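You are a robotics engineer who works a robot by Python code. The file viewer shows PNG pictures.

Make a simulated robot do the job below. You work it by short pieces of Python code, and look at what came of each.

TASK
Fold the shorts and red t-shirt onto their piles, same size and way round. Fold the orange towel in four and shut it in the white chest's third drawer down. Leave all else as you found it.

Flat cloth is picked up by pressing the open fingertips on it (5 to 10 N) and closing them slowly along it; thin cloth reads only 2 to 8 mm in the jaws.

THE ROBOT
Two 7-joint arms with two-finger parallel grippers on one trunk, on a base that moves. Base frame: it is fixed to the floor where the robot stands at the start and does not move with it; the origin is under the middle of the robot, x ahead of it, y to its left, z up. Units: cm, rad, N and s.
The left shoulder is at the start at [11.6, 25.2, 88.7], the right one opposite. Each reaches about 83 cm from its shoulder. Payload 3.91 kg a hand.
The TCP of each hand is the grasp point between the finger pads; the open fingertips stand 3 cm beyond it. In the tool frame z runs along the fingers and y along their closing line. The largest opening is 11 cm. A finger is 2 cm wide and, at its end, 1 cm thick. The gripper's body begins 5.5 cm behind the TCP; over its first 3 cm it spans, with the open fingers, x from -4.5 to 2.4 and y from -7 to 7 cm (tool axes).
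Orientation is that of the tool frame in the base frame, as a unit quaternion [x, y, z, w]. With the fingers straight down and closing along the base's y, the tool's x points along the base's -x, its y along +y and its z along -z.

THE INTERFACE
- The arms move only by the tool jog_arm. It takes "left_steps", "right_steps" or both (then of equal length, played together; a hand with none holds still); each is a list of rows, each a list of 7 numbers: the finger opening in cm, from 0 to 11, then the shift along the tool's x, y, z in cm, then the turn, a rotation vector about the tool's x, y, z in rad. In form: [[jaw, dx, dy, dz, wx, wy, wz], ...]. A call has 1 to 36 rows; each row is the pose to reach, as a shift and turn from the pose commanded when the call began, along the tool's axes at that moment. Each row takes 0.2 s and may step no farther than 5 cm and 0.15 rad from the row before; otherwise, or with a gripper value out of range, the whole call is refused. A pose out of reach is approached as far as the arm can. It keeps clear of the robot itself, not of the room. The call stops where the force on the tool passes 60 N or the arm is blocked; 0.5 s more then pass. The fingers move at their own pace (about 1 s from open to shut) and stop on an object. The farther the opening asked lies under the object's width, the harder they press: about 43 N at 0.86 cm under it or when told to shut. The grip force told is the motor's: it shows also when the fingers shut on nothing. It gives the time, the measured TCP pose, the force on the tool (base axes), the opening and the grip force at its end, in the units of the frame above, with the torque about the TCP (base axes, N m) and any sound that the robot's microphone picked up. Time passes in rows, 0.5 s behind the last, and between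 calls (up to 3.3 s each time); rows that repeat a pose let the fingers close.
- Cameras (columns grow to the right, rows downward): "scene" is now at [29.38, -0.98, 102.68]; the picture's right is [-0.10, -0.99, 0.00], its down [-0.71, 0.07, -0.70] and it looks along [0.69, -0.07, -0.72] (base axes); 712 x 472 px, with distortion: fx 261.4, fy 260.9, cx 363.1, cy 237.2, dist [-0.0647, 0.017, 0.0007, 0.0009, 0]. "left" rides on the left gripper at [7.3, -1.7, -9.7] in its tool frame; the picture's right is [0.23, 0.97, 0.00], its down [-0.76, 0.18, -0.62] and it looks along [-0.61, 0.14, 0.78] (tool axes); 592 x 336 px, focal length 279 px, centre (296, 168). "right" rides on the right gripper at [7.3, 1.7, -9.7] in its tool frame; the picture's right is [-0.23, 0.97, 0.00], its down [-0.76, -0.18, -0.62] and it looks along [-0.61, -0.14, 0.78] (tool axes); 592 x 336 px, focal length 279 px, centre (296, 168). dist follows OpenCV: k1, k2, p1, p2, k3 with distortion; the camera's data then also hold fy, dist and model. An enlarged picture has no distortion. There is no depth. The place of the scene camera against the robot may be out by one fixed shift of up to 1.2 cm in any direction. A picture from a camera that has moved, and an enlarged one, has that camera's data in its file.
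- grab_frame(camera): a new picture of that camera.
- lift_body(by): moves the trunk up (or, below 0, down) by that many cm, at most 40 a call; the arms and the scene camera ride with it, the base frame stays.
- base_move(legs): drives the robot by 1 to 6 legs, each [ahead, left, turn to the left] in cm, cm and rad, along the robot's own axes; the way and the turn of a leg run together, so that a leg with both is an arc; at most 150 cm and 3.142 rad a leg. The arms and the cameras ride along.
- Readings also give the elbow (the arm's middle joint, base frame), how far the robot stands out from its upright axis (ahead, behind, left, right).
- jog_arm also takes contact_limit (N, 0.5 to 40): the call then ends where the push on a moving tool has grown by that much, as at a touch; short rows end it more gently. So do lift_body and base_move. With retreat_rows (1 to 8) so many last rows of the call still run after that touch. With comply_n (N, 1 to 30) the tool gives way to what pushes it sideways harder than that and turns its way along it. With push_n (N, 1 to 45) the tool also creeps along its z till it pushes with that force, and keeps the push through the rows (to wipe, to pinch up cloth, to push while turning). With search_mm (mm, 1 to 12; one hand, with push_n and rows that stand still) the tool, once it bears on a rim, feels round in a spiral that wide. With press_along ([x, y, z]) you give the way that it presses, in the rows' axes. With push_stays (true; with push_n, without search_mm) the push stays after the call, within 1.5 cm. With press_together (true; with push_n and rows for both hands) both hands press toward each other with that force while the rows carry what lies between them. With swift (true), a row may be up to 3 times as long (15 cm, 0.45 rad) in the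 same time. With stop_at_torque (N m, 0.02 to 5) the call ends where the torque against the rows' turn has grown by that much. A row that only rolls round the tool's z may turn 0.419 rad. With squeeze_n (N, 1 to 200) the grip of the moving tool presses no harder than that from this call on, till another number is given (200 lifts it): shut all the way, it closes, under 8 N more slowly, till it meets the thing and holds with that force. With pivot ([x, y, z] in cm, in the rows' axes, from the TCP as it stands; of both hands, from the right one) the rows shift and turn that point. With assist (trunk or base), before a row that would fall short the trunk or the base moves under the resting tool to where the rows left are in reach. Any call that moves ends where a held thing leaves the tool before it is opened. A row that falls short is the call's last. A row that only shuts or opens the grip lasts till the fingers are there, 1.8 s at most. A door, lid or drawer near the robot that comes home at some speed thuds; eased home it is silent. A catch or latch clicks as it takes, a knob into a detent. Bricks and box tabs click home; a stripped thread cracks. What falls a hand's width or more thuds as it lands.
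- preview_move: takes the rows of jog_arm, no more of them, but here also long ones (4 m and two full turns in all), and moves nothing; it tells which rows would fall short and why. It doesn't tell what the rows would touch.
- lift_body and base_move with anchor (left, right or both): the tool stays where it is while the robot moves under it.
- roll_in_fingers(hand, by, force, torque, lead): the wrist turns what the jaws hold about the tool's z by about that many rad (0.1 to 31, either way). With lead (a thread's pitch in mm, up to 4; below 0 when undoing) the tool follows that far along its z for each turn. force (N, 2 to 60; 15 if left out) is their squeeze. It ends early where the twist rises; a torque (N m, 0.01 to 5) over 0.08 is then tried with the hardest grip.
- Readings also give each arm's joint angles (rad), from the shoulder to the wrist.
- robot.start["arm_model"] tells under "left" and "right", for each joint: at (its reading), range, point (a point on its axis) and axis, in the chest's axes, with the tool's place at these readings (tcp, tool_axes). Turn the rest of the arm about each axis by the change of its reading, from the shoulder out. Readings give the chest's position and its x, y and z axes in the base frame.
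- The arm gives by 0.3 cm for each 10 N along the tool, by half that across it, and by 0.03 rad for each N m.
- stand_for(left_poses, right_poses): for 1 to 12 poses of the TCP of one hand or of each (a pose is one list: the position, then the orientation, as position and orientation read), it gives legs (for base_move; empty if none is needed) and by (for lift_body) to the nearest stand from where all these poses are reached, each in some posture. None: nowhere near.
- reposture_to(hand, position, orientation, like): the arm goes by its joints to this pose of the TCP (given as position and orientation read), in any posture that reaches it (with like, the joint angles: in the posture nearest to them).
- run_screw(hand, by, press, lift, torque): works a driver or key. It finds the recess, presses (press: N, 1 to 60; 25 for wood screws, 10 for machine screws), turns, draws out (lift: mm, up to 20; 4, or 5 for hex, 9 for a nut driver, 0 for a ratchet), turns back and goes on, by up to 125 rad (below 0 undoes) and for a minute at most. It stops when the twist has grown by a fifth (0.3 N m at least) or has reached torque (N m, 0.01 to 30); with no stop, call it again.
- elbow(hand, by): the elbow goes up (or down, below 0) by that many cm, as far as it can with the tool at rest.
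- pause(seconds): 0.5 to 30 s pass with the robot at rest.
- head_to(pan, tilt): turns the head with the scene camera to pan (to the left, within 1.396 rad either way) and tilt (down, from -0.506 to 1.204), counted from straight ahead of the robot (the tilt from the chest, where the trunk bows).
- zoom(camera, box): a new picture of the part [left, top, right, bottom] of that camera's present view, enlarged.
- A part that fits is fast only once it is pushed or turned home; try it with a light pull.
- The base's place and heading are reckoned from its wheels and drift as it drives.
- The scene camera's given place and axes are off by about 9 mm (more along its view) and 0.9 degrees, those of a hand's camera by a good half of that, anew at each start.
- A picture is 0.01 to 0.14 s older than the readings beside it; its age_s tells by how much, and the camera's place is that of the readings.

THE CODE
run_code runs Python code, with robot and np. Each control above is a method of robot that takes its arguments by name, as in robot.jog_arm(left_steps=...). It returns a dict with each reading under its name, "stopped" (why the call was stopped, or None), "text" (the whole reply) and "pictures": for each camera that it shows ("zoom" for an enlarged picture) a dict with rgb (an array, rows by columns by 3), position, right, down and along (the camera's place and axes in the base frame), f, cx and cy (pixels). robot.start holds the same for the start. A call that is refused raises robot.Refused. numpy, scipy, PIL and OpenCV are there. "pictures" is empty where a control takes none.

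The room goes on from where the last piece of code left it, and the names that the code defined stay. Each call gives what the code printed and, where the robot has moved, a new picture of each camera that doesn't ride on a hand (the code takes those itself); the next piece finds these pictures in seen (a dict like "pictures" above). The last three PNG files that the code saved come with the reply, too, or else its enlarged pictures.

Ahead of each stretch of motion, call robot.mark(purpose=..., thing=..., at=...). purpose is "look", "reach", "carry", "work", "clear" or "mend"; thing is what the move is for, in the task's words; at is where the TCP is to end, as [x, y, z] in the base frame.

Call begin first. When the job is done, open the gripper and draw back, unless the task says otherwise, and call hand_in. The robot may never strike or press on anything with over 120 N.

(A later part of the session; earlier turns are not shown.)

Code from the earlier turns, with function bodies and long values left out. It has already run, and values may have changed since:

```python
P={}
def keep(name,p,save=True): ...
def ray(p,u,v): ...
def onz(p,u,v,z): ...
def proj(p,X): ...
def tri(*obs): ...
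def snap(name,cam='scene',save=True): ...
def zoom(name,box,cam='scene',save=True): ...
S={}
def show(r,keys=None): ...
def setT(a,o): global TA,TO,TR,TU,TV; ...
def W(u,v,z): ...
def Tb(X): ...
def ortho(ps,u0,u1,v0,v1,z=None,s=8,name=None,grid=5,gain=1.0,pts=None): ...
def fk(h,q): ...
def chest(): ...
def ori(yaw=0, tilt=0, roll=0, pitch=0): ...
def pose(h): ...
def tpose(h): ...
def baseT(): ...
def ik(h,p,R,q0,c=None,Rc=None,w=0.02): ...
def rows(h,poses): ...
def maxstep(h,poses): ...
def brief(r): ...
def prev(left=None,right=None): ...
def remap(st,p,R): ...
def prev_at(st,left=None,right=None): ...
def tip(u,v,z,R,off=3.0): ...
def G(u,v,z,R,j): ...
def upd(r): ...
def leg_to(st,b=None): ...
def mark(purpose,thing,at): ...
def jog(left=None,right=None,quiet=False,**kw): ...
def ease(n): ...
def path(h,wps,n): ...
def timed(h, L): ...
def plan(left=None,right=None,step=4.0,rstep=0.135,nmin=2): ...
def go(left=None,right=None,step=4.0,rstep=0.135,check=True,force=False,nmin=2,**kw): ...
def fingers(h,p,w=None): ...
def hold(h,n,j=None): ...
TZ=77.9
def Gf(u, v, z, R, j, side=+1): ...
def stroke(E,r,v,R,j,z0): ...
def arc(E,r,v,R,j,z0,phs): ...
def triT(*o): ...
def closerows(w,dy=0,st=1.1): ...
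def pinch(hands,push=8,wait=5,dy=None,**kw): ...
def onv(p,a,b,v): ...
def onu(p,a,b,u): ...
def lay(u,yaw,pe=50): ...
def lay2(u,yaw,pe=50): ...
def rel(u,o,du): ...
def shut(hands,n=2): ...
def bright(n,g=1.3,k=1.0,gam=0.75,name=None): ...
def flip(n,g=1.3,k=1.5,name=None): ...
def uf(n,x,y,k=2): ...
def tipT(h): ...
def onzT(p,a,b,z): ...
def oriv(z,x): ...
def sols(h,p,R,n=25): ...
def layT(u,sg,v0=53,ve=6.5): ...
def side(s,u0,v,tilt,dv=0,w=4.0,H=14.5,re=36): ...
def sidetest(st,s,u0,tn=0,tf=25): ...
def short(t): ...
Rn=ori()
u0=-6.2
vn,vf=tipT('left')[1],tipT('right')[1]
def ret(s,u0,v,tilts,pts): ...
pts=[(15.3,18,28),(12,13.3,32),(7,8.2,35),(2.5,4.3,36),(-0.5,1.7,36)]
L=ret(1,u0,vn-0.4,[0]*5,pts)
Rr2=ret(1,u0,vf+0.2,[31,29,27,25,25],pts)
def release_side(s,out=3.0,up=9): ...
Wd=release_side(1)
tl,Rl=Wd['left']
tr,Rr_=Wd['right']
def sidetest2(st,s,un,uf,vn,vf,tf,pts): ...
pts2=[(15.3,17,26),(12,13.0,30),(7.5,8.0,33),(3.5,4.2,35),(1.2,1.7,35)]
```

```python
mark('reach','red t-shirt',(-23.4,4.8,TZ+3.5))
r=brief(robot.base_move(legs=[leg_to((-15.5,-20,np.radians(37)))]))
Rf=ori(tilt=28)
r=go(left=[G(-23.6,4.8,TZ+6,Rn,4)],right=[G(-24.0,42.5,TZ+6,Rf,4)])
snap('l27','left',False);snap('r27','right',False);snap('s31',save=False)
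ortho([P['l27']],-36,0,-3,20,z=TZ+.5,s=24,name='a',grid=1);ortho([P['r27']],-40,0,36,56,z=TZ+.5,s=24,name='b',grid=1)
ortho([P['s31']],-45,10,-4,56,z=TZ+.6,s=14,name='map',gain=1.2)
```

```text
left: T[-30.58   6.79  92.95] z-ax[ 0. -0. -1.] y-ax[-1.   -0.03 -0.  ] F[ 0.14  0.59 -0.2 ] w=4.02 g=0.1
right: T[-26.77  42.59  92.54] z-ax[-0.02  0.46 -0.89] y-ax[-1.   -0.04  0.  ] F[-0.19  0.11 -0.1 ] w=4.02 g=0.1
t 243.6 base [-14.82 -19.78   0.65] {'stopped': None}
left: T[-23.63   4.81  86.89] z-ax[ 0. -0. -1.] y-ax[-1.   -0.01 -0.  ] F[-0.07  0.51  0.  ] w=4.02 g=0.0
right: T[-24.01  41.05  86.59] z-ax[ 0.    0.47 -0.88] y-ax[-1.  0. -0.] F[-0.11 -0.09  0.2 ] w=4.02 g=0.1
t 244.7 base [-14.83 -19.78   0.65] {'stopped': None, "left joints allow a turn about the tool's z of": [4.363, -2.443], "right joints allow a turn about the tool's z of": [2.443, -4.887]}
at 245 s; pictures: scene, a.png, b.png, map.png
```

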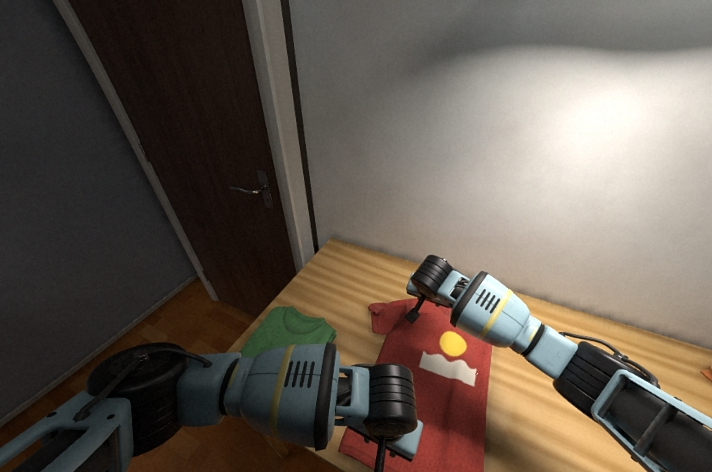

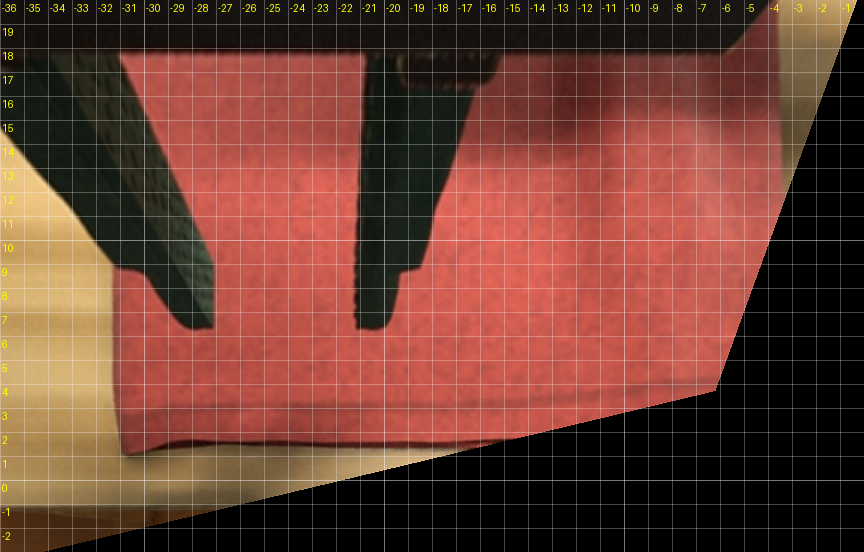

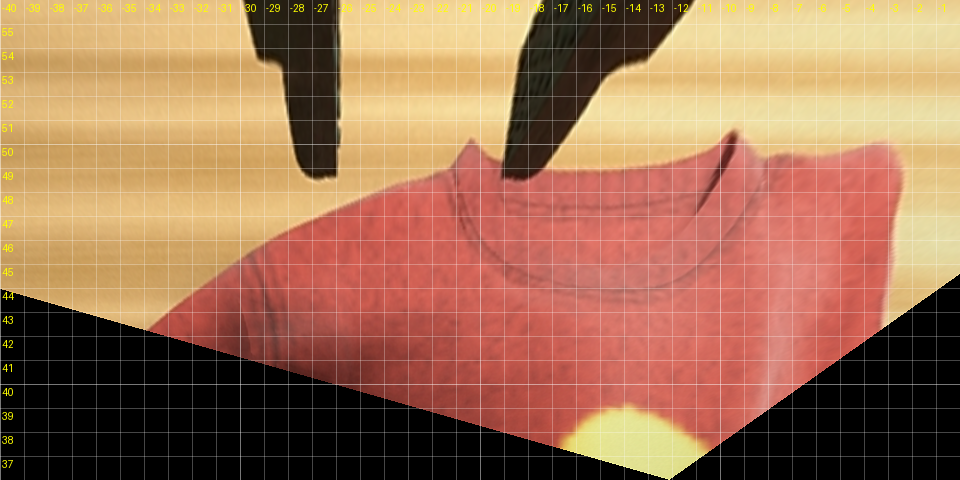

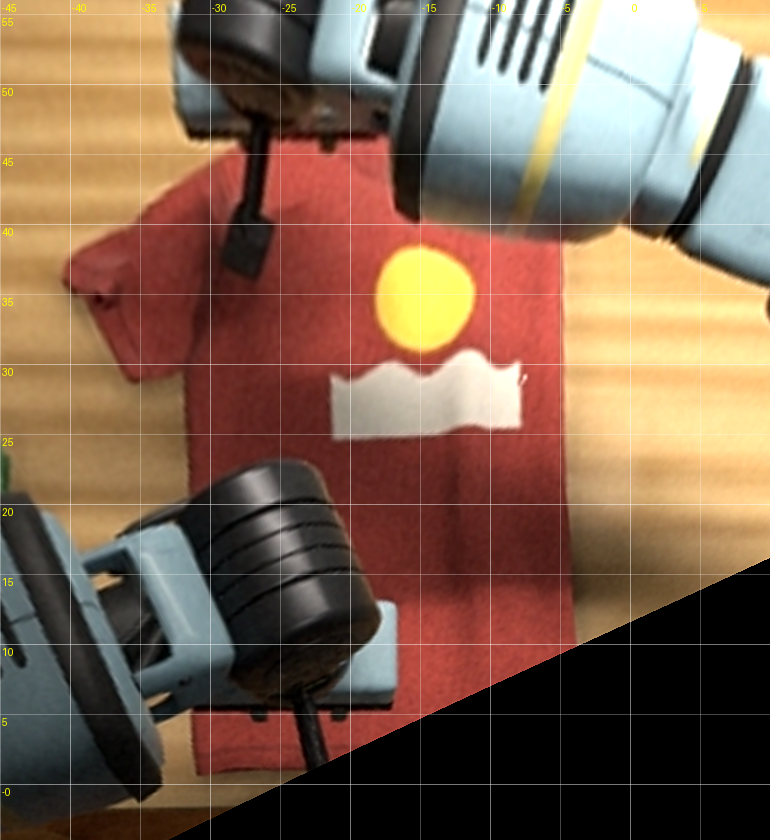

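```python
un,uf=-23.3,-23.8
r=go(left=[G(un,4.5,TZ+1.2,Rn,4.4)],right=[G(uf,44.3,TZ+1.3,Rf,4.4)],step=2)
pinch(['left','right'],push=8,wait=6,dy={'left':-2.2,'right':-2.2})
vn,vf=tipT('left')[1],tipT('right')[1];print(vn,vf)
if min(S['left_gripper_width'],S['right_gripper_width'])>0.15:
    mark('work','red t-shirt',(un+15.3,25,TZ+20))
    up=[(7.5,7.5,6),(15.3,17.3,24)]
    r=go(left=ret(-1,un,vn-0.3,[0,0],up),right=ret(-1,uf,vf+0.1,[28,30],up),step=2.2)
    zoom('z46',(380,260,540,420),save=False);bright('z46',k=1.1,g=1.1)
    snap('l26','left');snap('r26','right')
```

```text
left: T[-23.29   4.51  82.09] z-ax[-0.    0.01 -1.  ] y-ax[-1.  0.  0.] F[ 0.42  0.37 -0.2 ] w=4.33 g=0.1
right: T[-23.76  42.88  81.8 ] z-ax[ 0.    0.47 -0.88] y-ax[-1.  0. -0.] F[-0.21 -0.09 -0.1 ] w=4.33 g=0.0
t 246.0 base [-14.83 -19.78   0.65] {'stopped': None, "left joints allow a turn about the tool's z of": [4.363, -2.443], "right joints allow a turn about the tool's z of": [2.443, -4.887]}
left: T[-21.22   4.52  81.38] z-ax[-0.    0.01 -1.  ] y-ax[-1.    0.01  0.  ] F[-1.85  0.82  7.7 ] w=0.51 g=4.2
right: T[-21.86  43.5   81.02] z-ax[-0.01  0.48 -0.88] y-ax[-1.   -0.01  0.01] F[-1.88 -1.29  9.2 ] w=0.47 g=11.2
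t 248.5 base [-14.83 -19.78   0.65] {'stopped': None, "left joints allow a turn about the tool's z of": [4.363, -2.269], "right joints allow a turn about the tool's z of": [2.618, -4.887]}
4.549239831236166 44.92660439406255
left: T[-9.2   4.32 97.71] z-ax[ 0.41 -0.   -0.91] y-ax[-0.91 -0.   -0.41] F[-0.07  0.51 -0.6 ] w=0.31 g=43.0
right: T[-9.48 43.63 97.72] z-ax[ 0.37  0.49 -0.79] y-ax[-0.91  0.   -0.42] F[ 0.07 -0.51 -0.5 ] w=0.47 g=10.6
t 251.7 base [-14.83 -19.79   0.65] {'stopped': None, "left joints allow a turn about the tool's z of": [4.363, -1.745], "right joints allow a turn about the tool's z of": [2.793, -4.363]}
at 253 s; pictures: scene, z46.png, l26.png, r26.png
```

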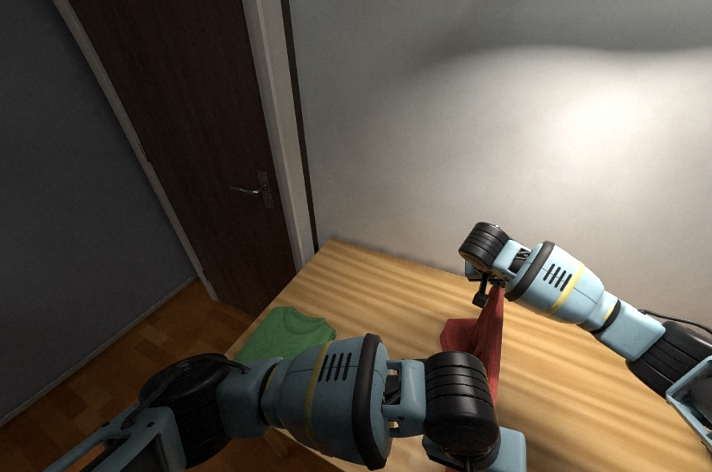

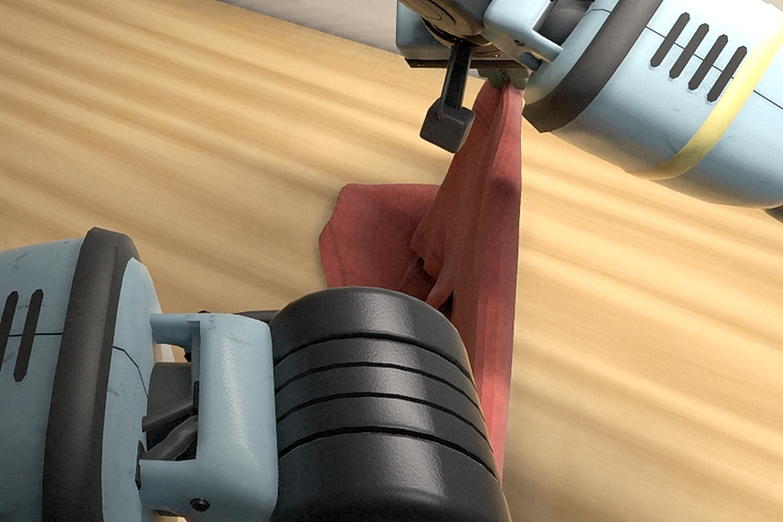

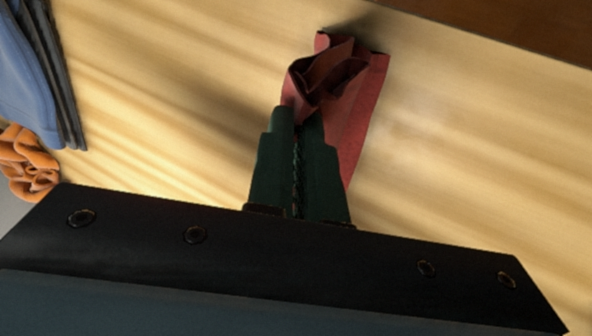

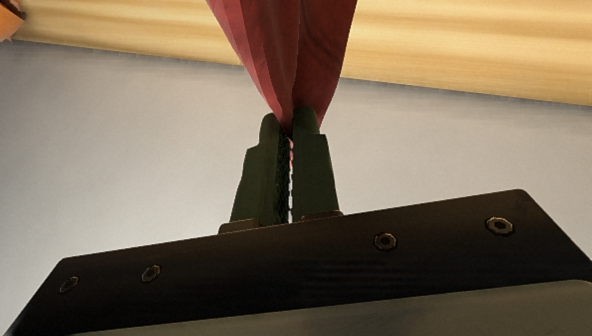

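```python
pts2=[(12,13.0,30),(7.5,8.0,33),(3.6,4.3,35),(1.3,1.8,35)]
mark('work','red t-shirt',(un,25,TZ+4))
r=go(left=ret(-1,un,vn-0.3,[0]*4,pts2),right=ret(-1,uf,vf+0.1,[30,31,32,32],pts2),step=2.0)
snap('l26','left');snap('r26','right')
```

```text
left: T[-23.67   4.22  82.11] z-ax[ 0.57 -0.   -0.82] y-ax[-0.82 -0.   -0.57] F[-0.06  0.7   0.  ] w=0.31 g=43.2
right: T[-23.93  43.41  82.33] z-ax[ 0.48  0.53 -0.7 ] y-ax[-0.82  0.   -0.57] F[ 0.26 -0.62  0.  ] w=0.47 g=10.0
t 256.1 base [-14.83 -19.78   0.65] {'stopped': None, "left joints allow a turn about the tool's z of": [3.665, -2.618], "right joints allow a turn about the tool's z of": [2.094, -4.363]}
at 257 s; pictures: scene, l26.png, r26.png
```

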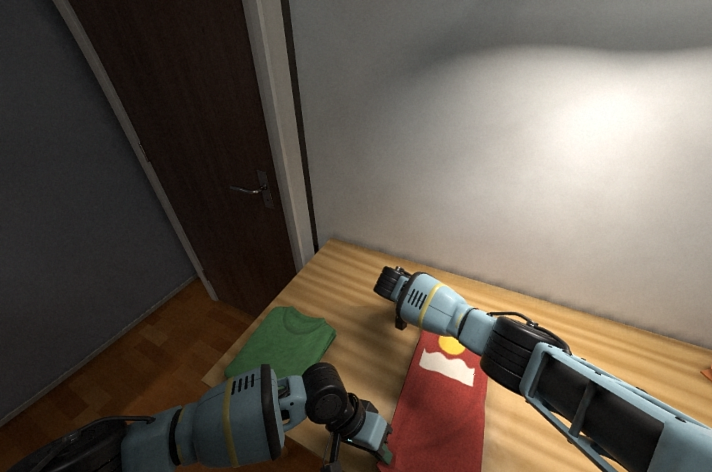

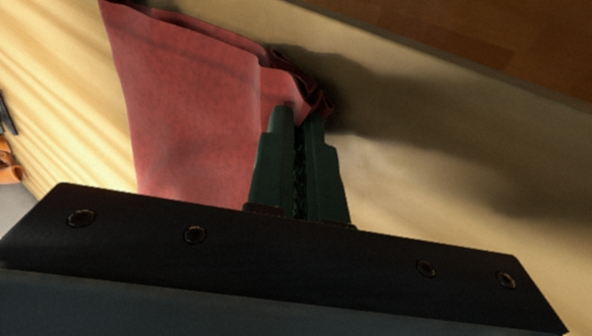

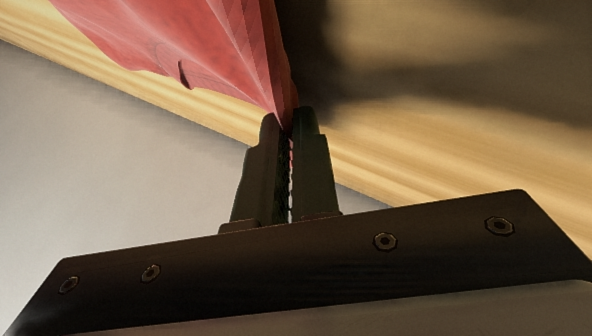

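```python
tl,Rl=tipT('left'),tpose('left')[1];tr,Rr_=tipT('right'),tpose('right')[1]
r=go(left=[G(tl[0]-1.0,tl[1],tl[2]-0.2,Rl,0)],right=[G(tr[0]-0.4,tr[1],tr[2]-0.1,Rr_,0)],step=1,quiet=True)
mark('clear','red t-shirt',(un-5,25,TZ+12))
Wd=release_side(-1)
tl,Rl=Wd['left'];tr,Rr_=Wd['right']
r=go(left=[G(tl[0]-3,tl[1],tl[2]+0.5,ori(roll=-33),1.8),G(tl[0]-5.5,tl[1],tl[2]+3,ori(roll=-25),2),G(-34,10,TZ+13,ori(yaw=-40,tilt=15),5)],
     right=[G(tr[0]-2.8,tr[1],tr[2]+0.5,ori(tilt=33,roll=-29),1.8),G(tr[0]-4.8,tr[1],tr[2]+3,ori(tilt=33,roll=-18),2),G(-8,33,TZ+13,ori(yaw=60,tilt=25),5)],step=3.2)
if r:
    mark('reach','red t-shirt',(-14,25,TZ+12))
    r=brief(robot.base_move(legs=[leg_to((-20,-24,0))]))
    upd(robot.head_to(pan=0,tilt=0.68))
    snap('s32',save=False);zoom('z49',(290,250,480,450),save=False)
    ortho([P['s32'],P['z49']],-70,10,-4,56,z=TZ+.8,s=14,name='map',gain=1.1)
```

```text
left: T[-34.6    9.42  93.74] z-ax[ 0.17  0.19 -0.97] y-ax[-0.76  0.64 -0.01] F[-0.17  0.41 -0.6 ] w=5.03 g=0.1
right: T[-6.99 32.24 93.64] z-ax[-0.37  0.21 -0.91] y-ax[-0.5  -0.87 -0.  ] F[-0.3   0.02 -0.1 ] w=4.99 g=0.0
t 261.9 base [-14.83 -19.79   0.65] {'stopped': None, "left joints allow a turn about the tool's z of": [3.316, -3.491], "right joints allow a turn about the tool's z of": [2.618, -3.316]}
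left: T[-18.12  11.13  93.74] z-ax[ 0.25  0.05 -0.97] y-ax[-0.22  0.97 -0.01] F[ 0.11  0.19 -0.4 ] w=5.03 g=0.0
right: T[17.7  12.8  93.64] z-ax[-0.16  0.39 -0.91] y-ax[-0.92 -0.39 -0.  ] F[-0.2   0.01 -0.3 ] w=4.99 g=0.1
t 264.1 base [-20.46 -24.06  -0.  ] {'stopped': None}
at 265 s; pictures: scene, map.png
```

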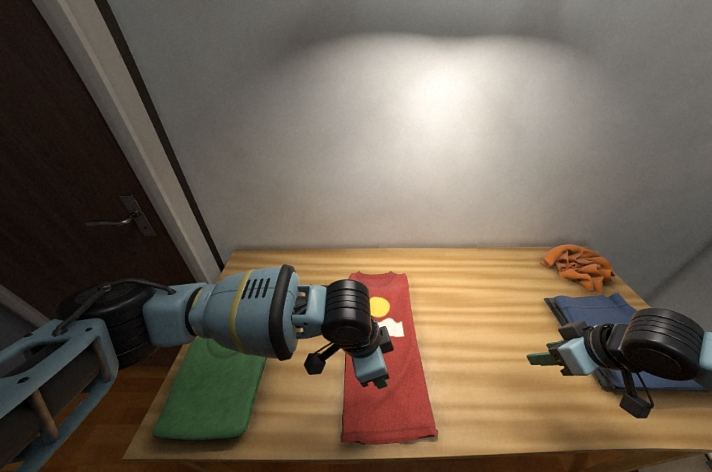

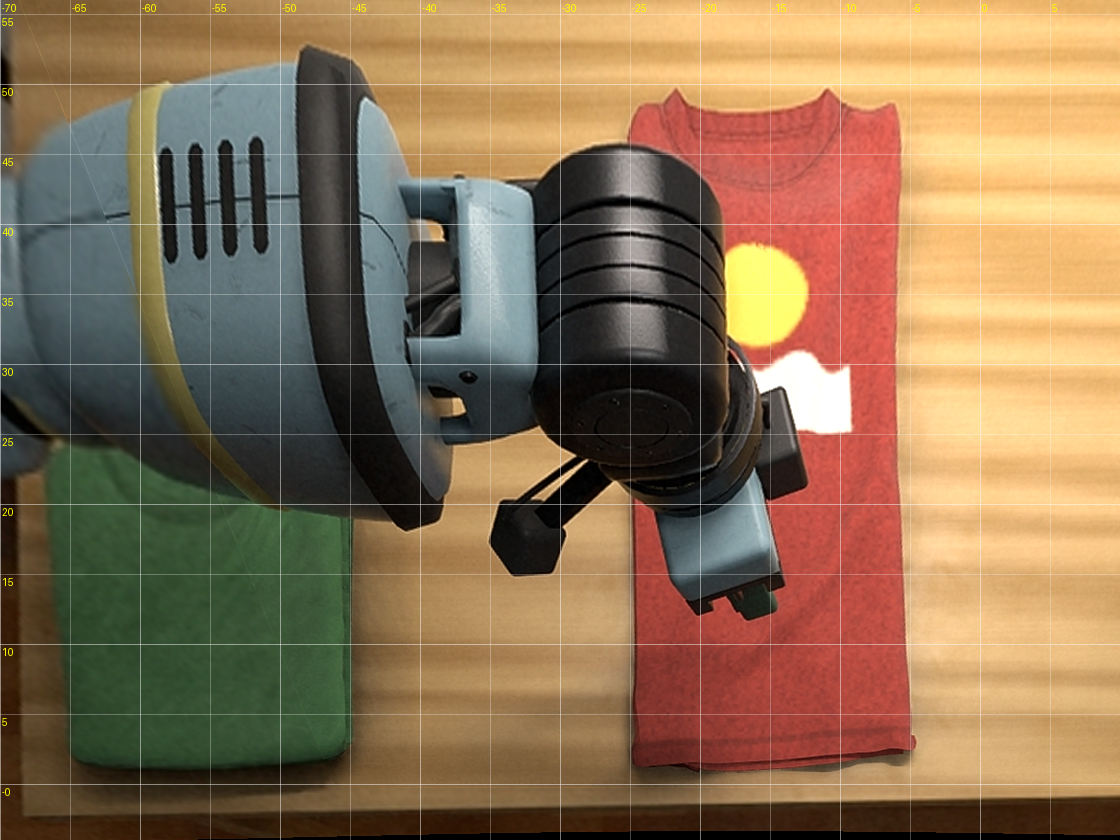

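```python
RL=ori(yaw=-90,tilt=20);RR=ori(yaw=90,tilt=20)
r=go(left=[G(-22.0,25.2,TZ+7,RL,7.5)],right=[G(-8.2,25.2,TZ+7,RR,7.5)])
snap('l28','left',False);snap('r28','right',False);snap('s33',save=False)
ortho([P['l28']],-32,4,-3,55,z=TZ+.8,s=14,name='a',grid=2);ortho([P['r28']],-34,2,-3,55,z=TZ+.8,s=14,name='b',grid=2)
zoom('z50',(140,315,280,445),save=False)
ortho([P['s33'],P['z50']],-70,10,-4,56,z=TZ+.8,s=14,name='map',gain=1.1)
```

```text
left: T[-22.96  25.22  87.8 ] z-ax[ 0.34 -0.   -0.94] y-ax[ 0.  1. -0.] F[ 0.31  0.18 -0.5 ] w=7.33 g=0.2
right: T[-7.13 25.14 87.82] z-ax[-0.34 -0.   -0.94] y-ax[ 0.01 -1.    0.  ] F[-0.19  0.11 -0.4 ] w=7.6 g=0.0
t 268.0 base [-20.46 -24.07  -0.  ] {'stopped': None, "left joints allow a turn about the tool's z of": [2.269, -3.665], "right joints allow a turn about the tool's z of": [4.538, -2.094]}
at 268 s; pictures: scene, a.png, b.png, map.png
```

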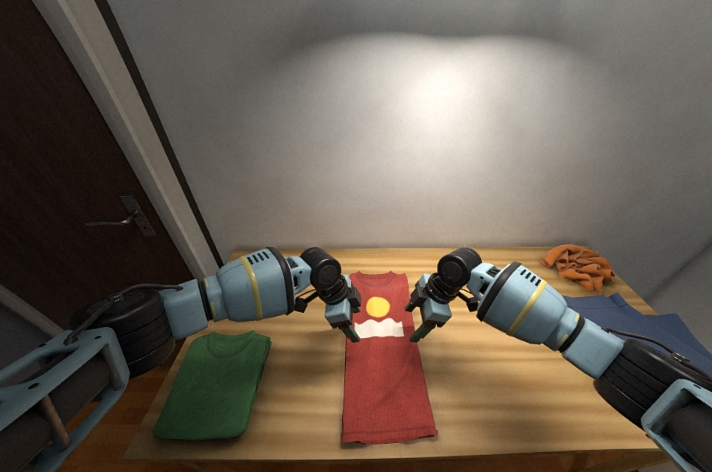

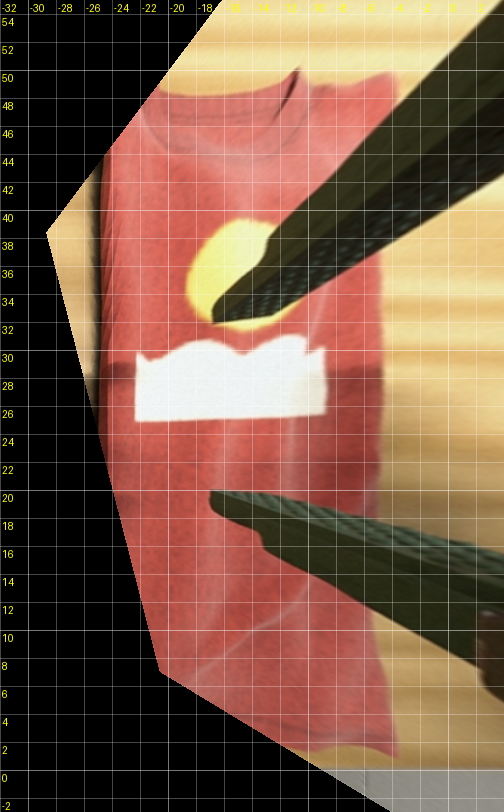

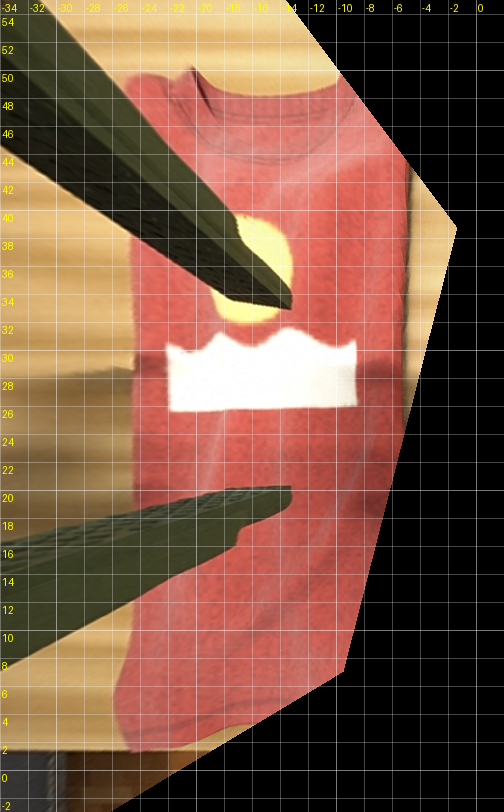

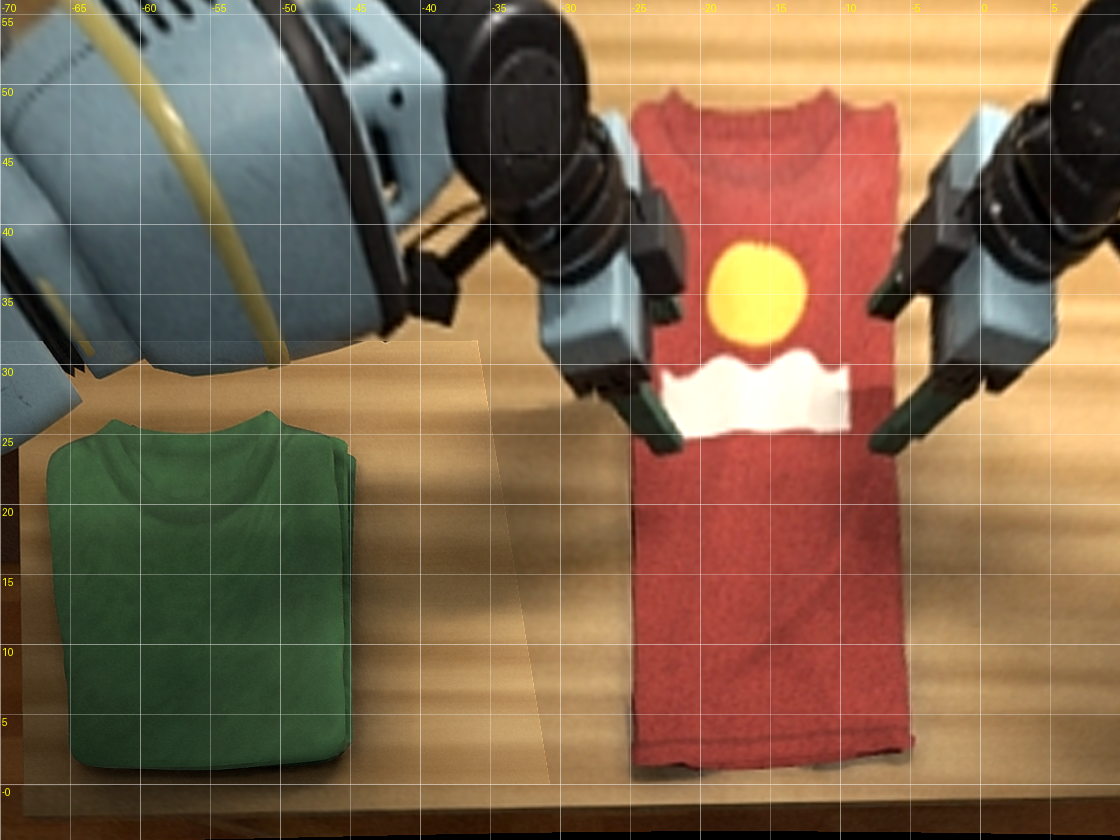

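```python
r=go(left=[G(-22.4,25.0,TZ+2.0,RL,7.5)],right=[G(-7.8,25.2,TZ+2.0,RR,7.5)],step=2.2)
pinch(['left','right'],push=10,wait=6)
snap('l28','left');snap('r28','right')
tl,tr=tipT('left'),tipT('right');print(tl,tr)
if min(S['left_gripper_width'],S['right_gripper_width'])>0.4:
    mark('carry','red t-shirt',(-15,25,TZ+31))
    oL=ori(yaw=-90,tilt=20,pitch=12);oR=ori(yaw=90,tilt=20,pitch=12)
    r=go(left=[G(tl[0],25.1,TZ+12,RL,0),G(tl[0],25.1,TZ+29,oL,0)],right=[G(tr[0],25.1,TZ+12,RR,0),G(tr[0],25.1,TZ+29,oR,0)],step=2.6)
    snap('s34',save=False);zoom('z51',(300,220,480,360),save=False);bright('z51',k=1.3,g=1.2)
    snap('l29','left');snap('r29','right')
```

```text
left: T[-23.47  25.06  82.74] z-ax[ 0.34  0.01 -0.94] y-ax[0.   1.   0.01] F[ 0.31  0.08 -0.1 ] w=7.33 g=0.1
right: T[-6.82 25.23 82.62] z-ax[-0.34 -0.   -0.94] y-ax[-0. -1.  0.] F[-0.1   0.01 -0.1 ] w=7.6 g=0.1
t 269.1 base [-20.46 -24.07  -0.  ] {'stopped': None, "left joints allow a turn about the tool's z of": [2.269, -3.84], "right joints allow a turn about the tool's z of": [4.538, -2.094]}
left: T[-22.86  25.01  81.65] z-ax[ 0.35  0.   -0.94] y-ax[0.   1.   0.01] F[-0.62 -0.36 10.4 ] w=0.7 g=28.4
right: T[-7.61 25.36 81.13] z-ax[-0.35  0.01 -0.94] y-ax[-0.01 -1.   -0.01] F[ 0.39  1.38 10.8 ] w=0.7 g=29.4
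t 273.6 base [-20.47 -24.07  -0.  ] {'stopped': None, "left joints allow a turn about the tool's z of": [2.094, -3.84], "right joints allow a turn about the tool's z of": [4.538, -2.094]}
[-21.82  25.03  78.84] [-8.66 25.38 78.32]
left: T[-22.8   24.57 109.17] z-ax[ 0.33  0.19 -0.92] y-ax[-0.    0.98  0.21] F[ 0.44  0.57 -0.9 ] w=0.7 g=27.4
right: T[ -7.75  24.56 109.16] z-ax[-0.33  0.19 -0.92] y-ax[ 0.01 -0.98 -0.2 ] F[-0.09  0.11 -0.9 ] w=0.7 g=28.4
t 276.9 base [-20.46 -24.07  -0.  ] {'stopped': None, "left joints allow a turn about the tool's z of": [2.618, -3.665], "right joints allow a turn about the tool's z of": [3.84, -2.443]}
at 278 s; pictures: scene, z51.png, l29.png, r29.png
```

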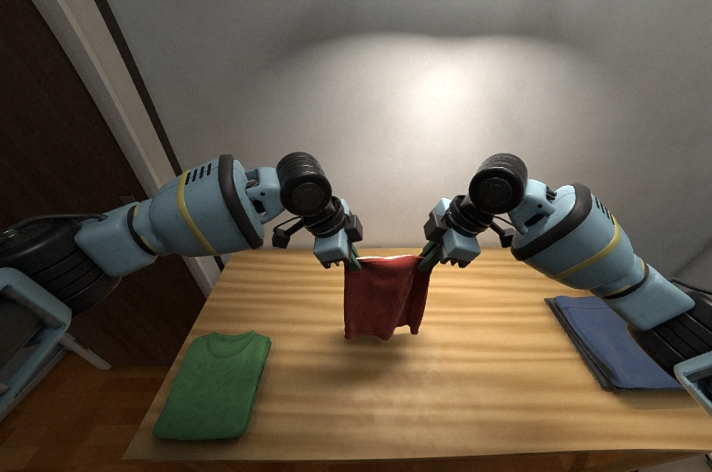

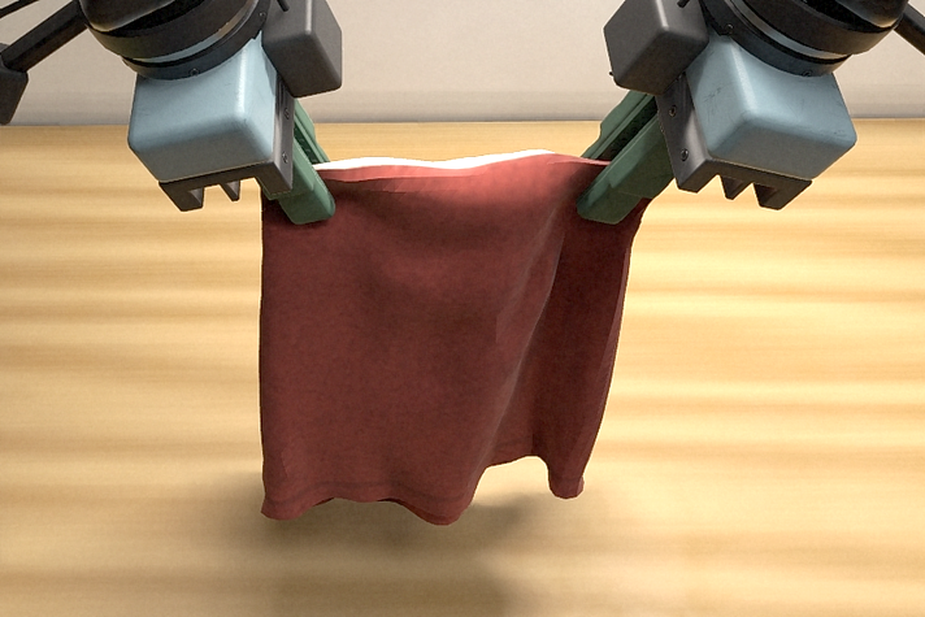

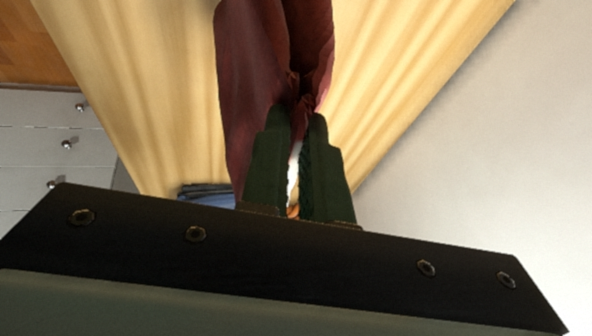

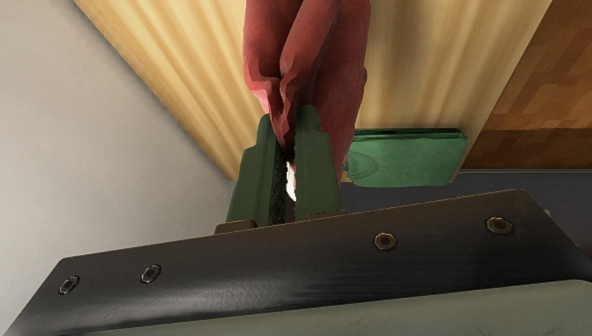

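```python
GZ=81.1
ortho([P['z50']],-70,-40,-3,30,z=GZ,s=20,name='a',grid=1,gain=1.5)
zoom('z52',(335,115,480,200),'right',save=False)
ortho([P['z52']],-70,-40,-3,30,z=GZ,s=20,name='b',grid=1,gain=1.5)
def layG(u,yaw,vf=1.8):
    o=lambda p:ori(yaw=yaw,tilt=18,pitch=p)
    return [G(u+6,27,GZ+27,o(20),0),G(u,27,GZ+24,o(24),0),G(u,23.5,GZ+20,o(28),0),G(u,14.5,GZ+12,o(36),0),G(u,vf+6,GZ+5.3,o(46),0),G(u,vf+2.8,GZ+2.2,o(52),0)]
for st in [(-28,-26,0),(-33,-28,0),(-33,-32,0),(-38,-32,0)]:
    print(st,short(prev_at(st,layG(-54.3-7.2,-90),layG(-54.3+7.2,90))))
```

```text
(-28, -26, 0) every row is in reach
(-33, -28, 0) every row is in reach
(-33, -32, 0) every row is in reach
(-38, -32, 0) every row is in reach
at 278 s; pictures: scene, a.png, b.png
```

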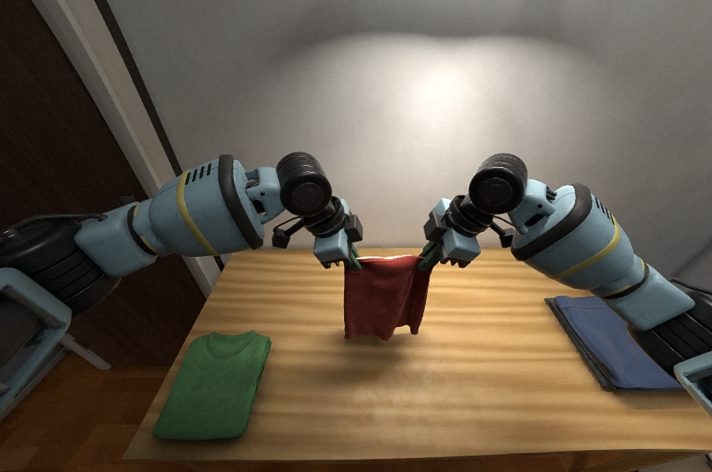

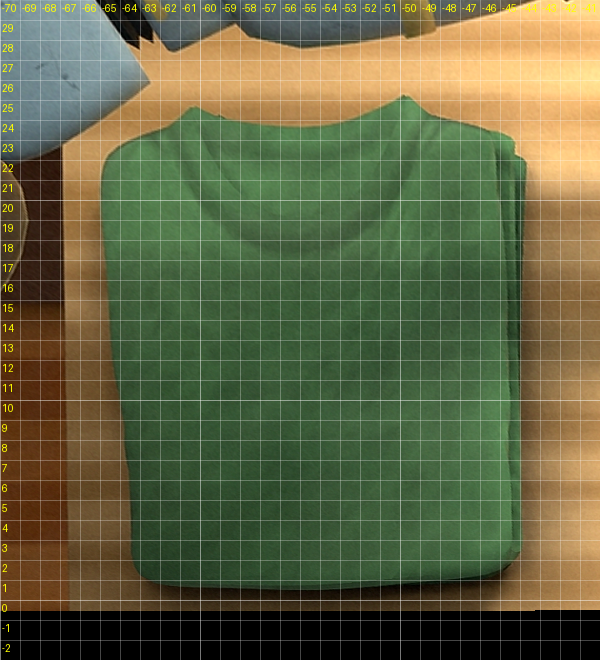

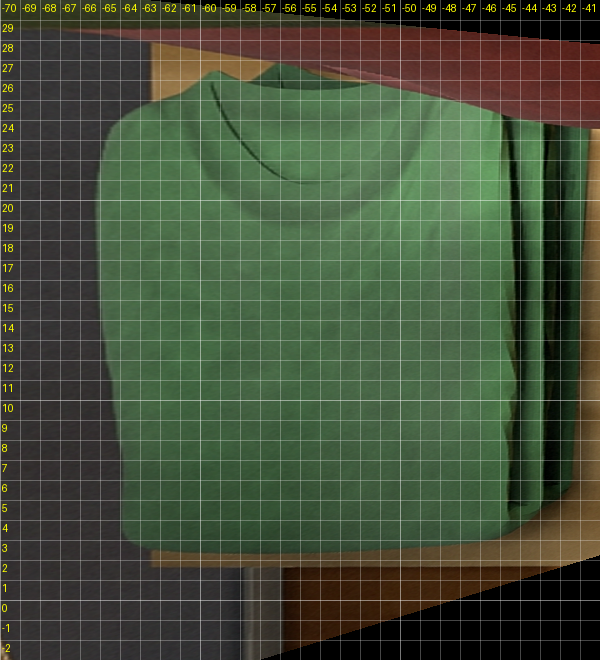

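```python
L=layG(-54.4-7.2,-90);Rr2=layG(-54.4+7.2,90)
t=prev(L,Rr2)['text'];print(short(t))
mark('carry','red t-shirt',(-54.4,4.6,GZ+4))
if 'every' not in t: r=brief(robot.base_move(legs=[leg_to((-29,-27,0))]))
r=go(left=L[:2],right=Rr2[:2],step=3)
snap('s35',save=False);c=proj(P['s35'],W(-54,22,92))[0];zoom('z53',(c[0]-100,c[1]-80,c[0]+100,c[1]+90),save=False);bright('z53',k=1.3,g=1.2)
snap('l29','left');snap('r29','right')
```

```text
right hand would fall short: row 2, 3, 4, 5, 6 (row 2: the arm would meet the robot's body; short by 5.6 cm and 0.052 rad)
left: T[-31.55  21.65 109.15] z-ax[ 0.33  0.19 -0.92] y-ax[-0.    0.98  0.2 ] F[-0.17  0.51 -1.  ] w=0.7 g=27.2
right: T[-16.55  21.59 109.09] z-ax[-0.33  0.19 -0.92] y-ax[ 0.01 -0.98 -0.2 ] F[-0.41 -0.08 -0.8 ] w=0.7 g=28.7
t 279.9 base [-28.47 -26.95   0.01] {'stopped': None}
left: T[-62.5   25.86 107.65] z-ax[ 0.31  0.39 -0.87] y-ax[0.   0.91 0.41] F[ 1.65  0.7  -0.3 ] w=0.66 g=26.0
right: T[-46.28  25.77 107.79] z-ax[-0.31  0.39 -0.87] y-ax[-0.   -0.91 -0.41] F[-0.9   0.06 -0.9 ] w=0.7 g=28.9
t 283.9 base [-28.49 -26.96   0.01] {'stopped': None, "left joints allow a turn about the tool's z of": [1.92, -4.014], "right joints allow a turn about the tool's z of": [1.571, -2.618]}
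at 285 s; pictures: scene, z53.png, l29.png, r29.png
```

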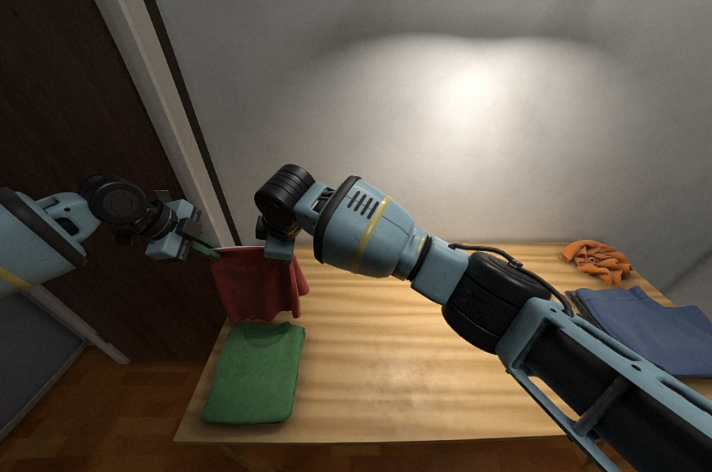

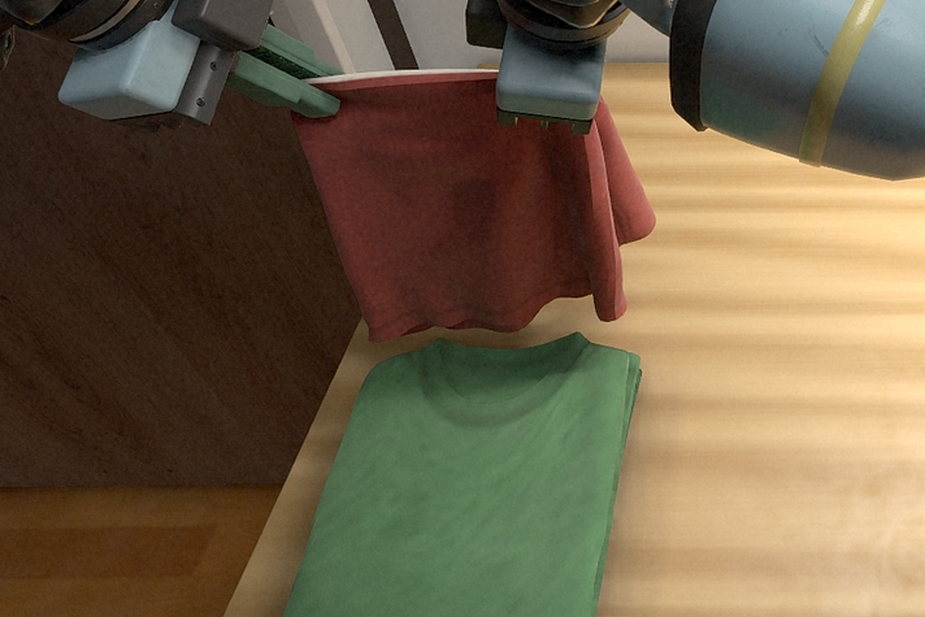

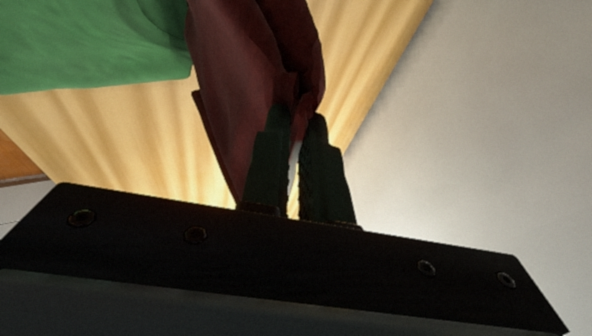

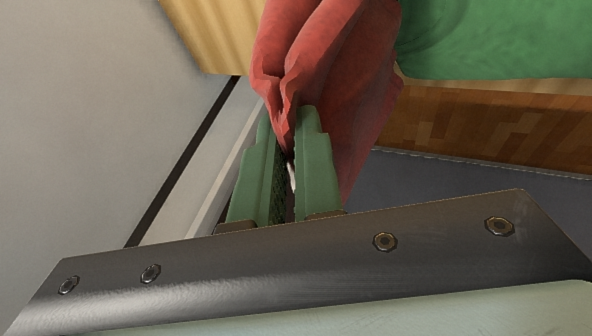

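```python
L=layG(-54.2-7.1,-90);Rr2=layG(-54.2+7.1,90)
r=go(left=L[2:],right=Rr2[2:],step=2.2)
snap('s36',save=False);c=proj(P['s36'],W(-54,14,82))[0];zoom('z53',(c[0]-90,c[1]-75,c[0]+90,c[1]+65),save=False);bright('z53',k=1.3,g=1.2)
snap('l29','left');snap('r29','right')
```

```text
left: T[-62.17   2.53  85.19] z-ax[ 0.31  0.75 -0.58] y-ax[-0.    0.61  0.79] F[1.03 2.14 2.9 ] w=0.66 g=25.6
right: T[-46.01   2.45  85.  ] z-ax[-0.31  0.75 -0.59] y-ax[ 0.   -0.62 -0.79] F[-0.67  0.44 -0.1 ] w=0.66 g=28.1
t 288.9 base [-28.49 -26.96   0.01] {'stopped': None, "left joints allow a turn about the tool's z of": [3.665, -2.443], "right joints allow a turn about the tool's z of": [1.571, -1.222]}
at 291 s; pictures: scene, z53.png, l29.png, r29.png
```

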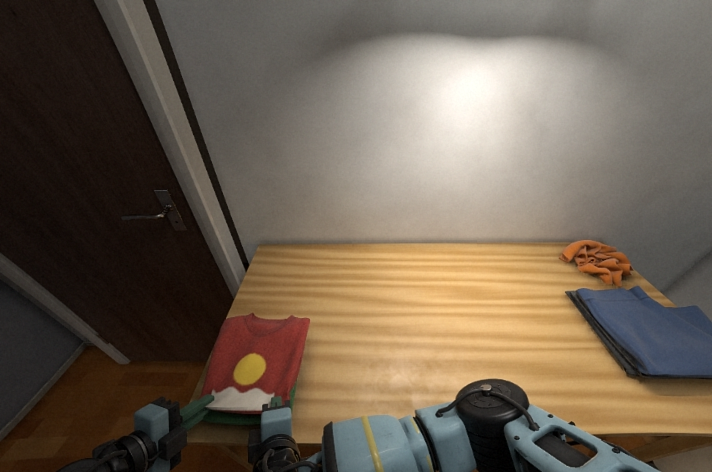

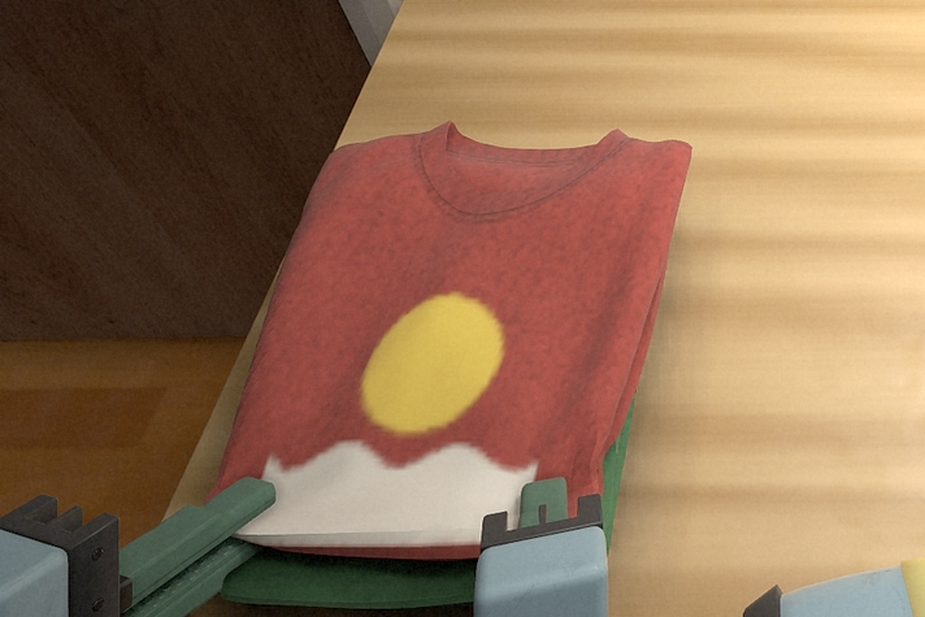

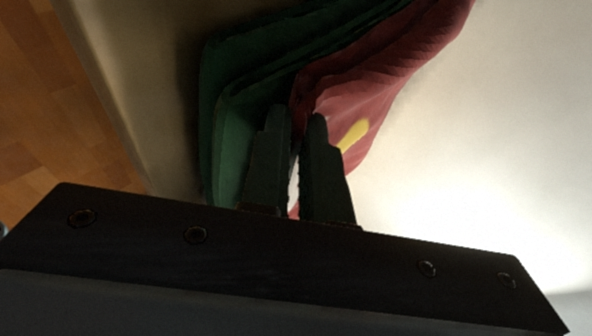

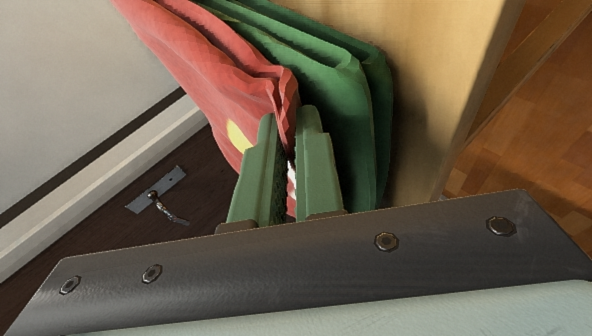

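```python
oL=ori(yaw=-90,tilt=18,pitch=52);oR=ori(yaw=90,tilt=18,pitch=52)
r=go(left=[G(-61.0,3.2,GZ+2.7,oL,0)],right=[G(-46.8,3.2,GZ+2.5,oR,0)],step=0.8)
if r:
    mark('clear','red t-shirt',(-54,-8,GZ+5))
    jog(left=[G(-61.0,3.5,GZ+3.2,oL,2.0)]*2,right=[G(-46.8,3.5,GZ+3.0,oR,2.0)]*2,quiet=True)
    r=brief(robot.base_move(legs=[[-9,0,0]]))
snap('s37',save=False);c=proj(P['s37'],W(-54,14,82))[0];zoom('z54',(c[0]-85,c[1]-65,c[0]+85,c[1]+65),save=False);bright('z54',k=1.3,g=1.2)
ortho([P['z54']],-70,-38,-3,30,z=83,s=20,name='a',grid=1,gain=1.4)
snap('l29','left',False);snap('r29','right')
```

```text
left: T[-61.93   0.83  85.47] z-ax[ 0.31  0.75 -0.59] y-ax[-0.    0.62  0.79] F[ 1.15  0.83 -0.6 ] w=0.66 g=25.8
right: T[-45.89   1.01  85.34] z-ax[-0.31  0.75 -0.58] y-ax[ 0.   -0.61 -0.79] F[-0.48  0.33 -0.3 ] w=0.66 g=28.7
t 291.9 base [-28.49 -26.96   0.01] {'stopped': None, "left joints allow a turn about the tool's z of": [3.665, -2.443], "right joints allow a turn about the tool's z of": [1.571, -1.222]}
left: T[-61.92  -7.62  86.06] z-ax[ 0.32  0.75 -0.59] y-ax[0.   0.62 0.79] F[ 0.73  0.46 -0.8 ] w=1.95 g=0.1
right: T[-45.82  -7.66  85.82] z-ax[-0.3   0.75 -0.59] y-ax[ 0.   -0.62 -0.79] F[-0.31 -0.08 -0.3 ] w=1.99 g=0.0
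t 295.0 base [-28.66 -35.8    0.  ] {'stopped': None}
at 295 s; pictures: scene, z54.png, a.png, r29.png
```

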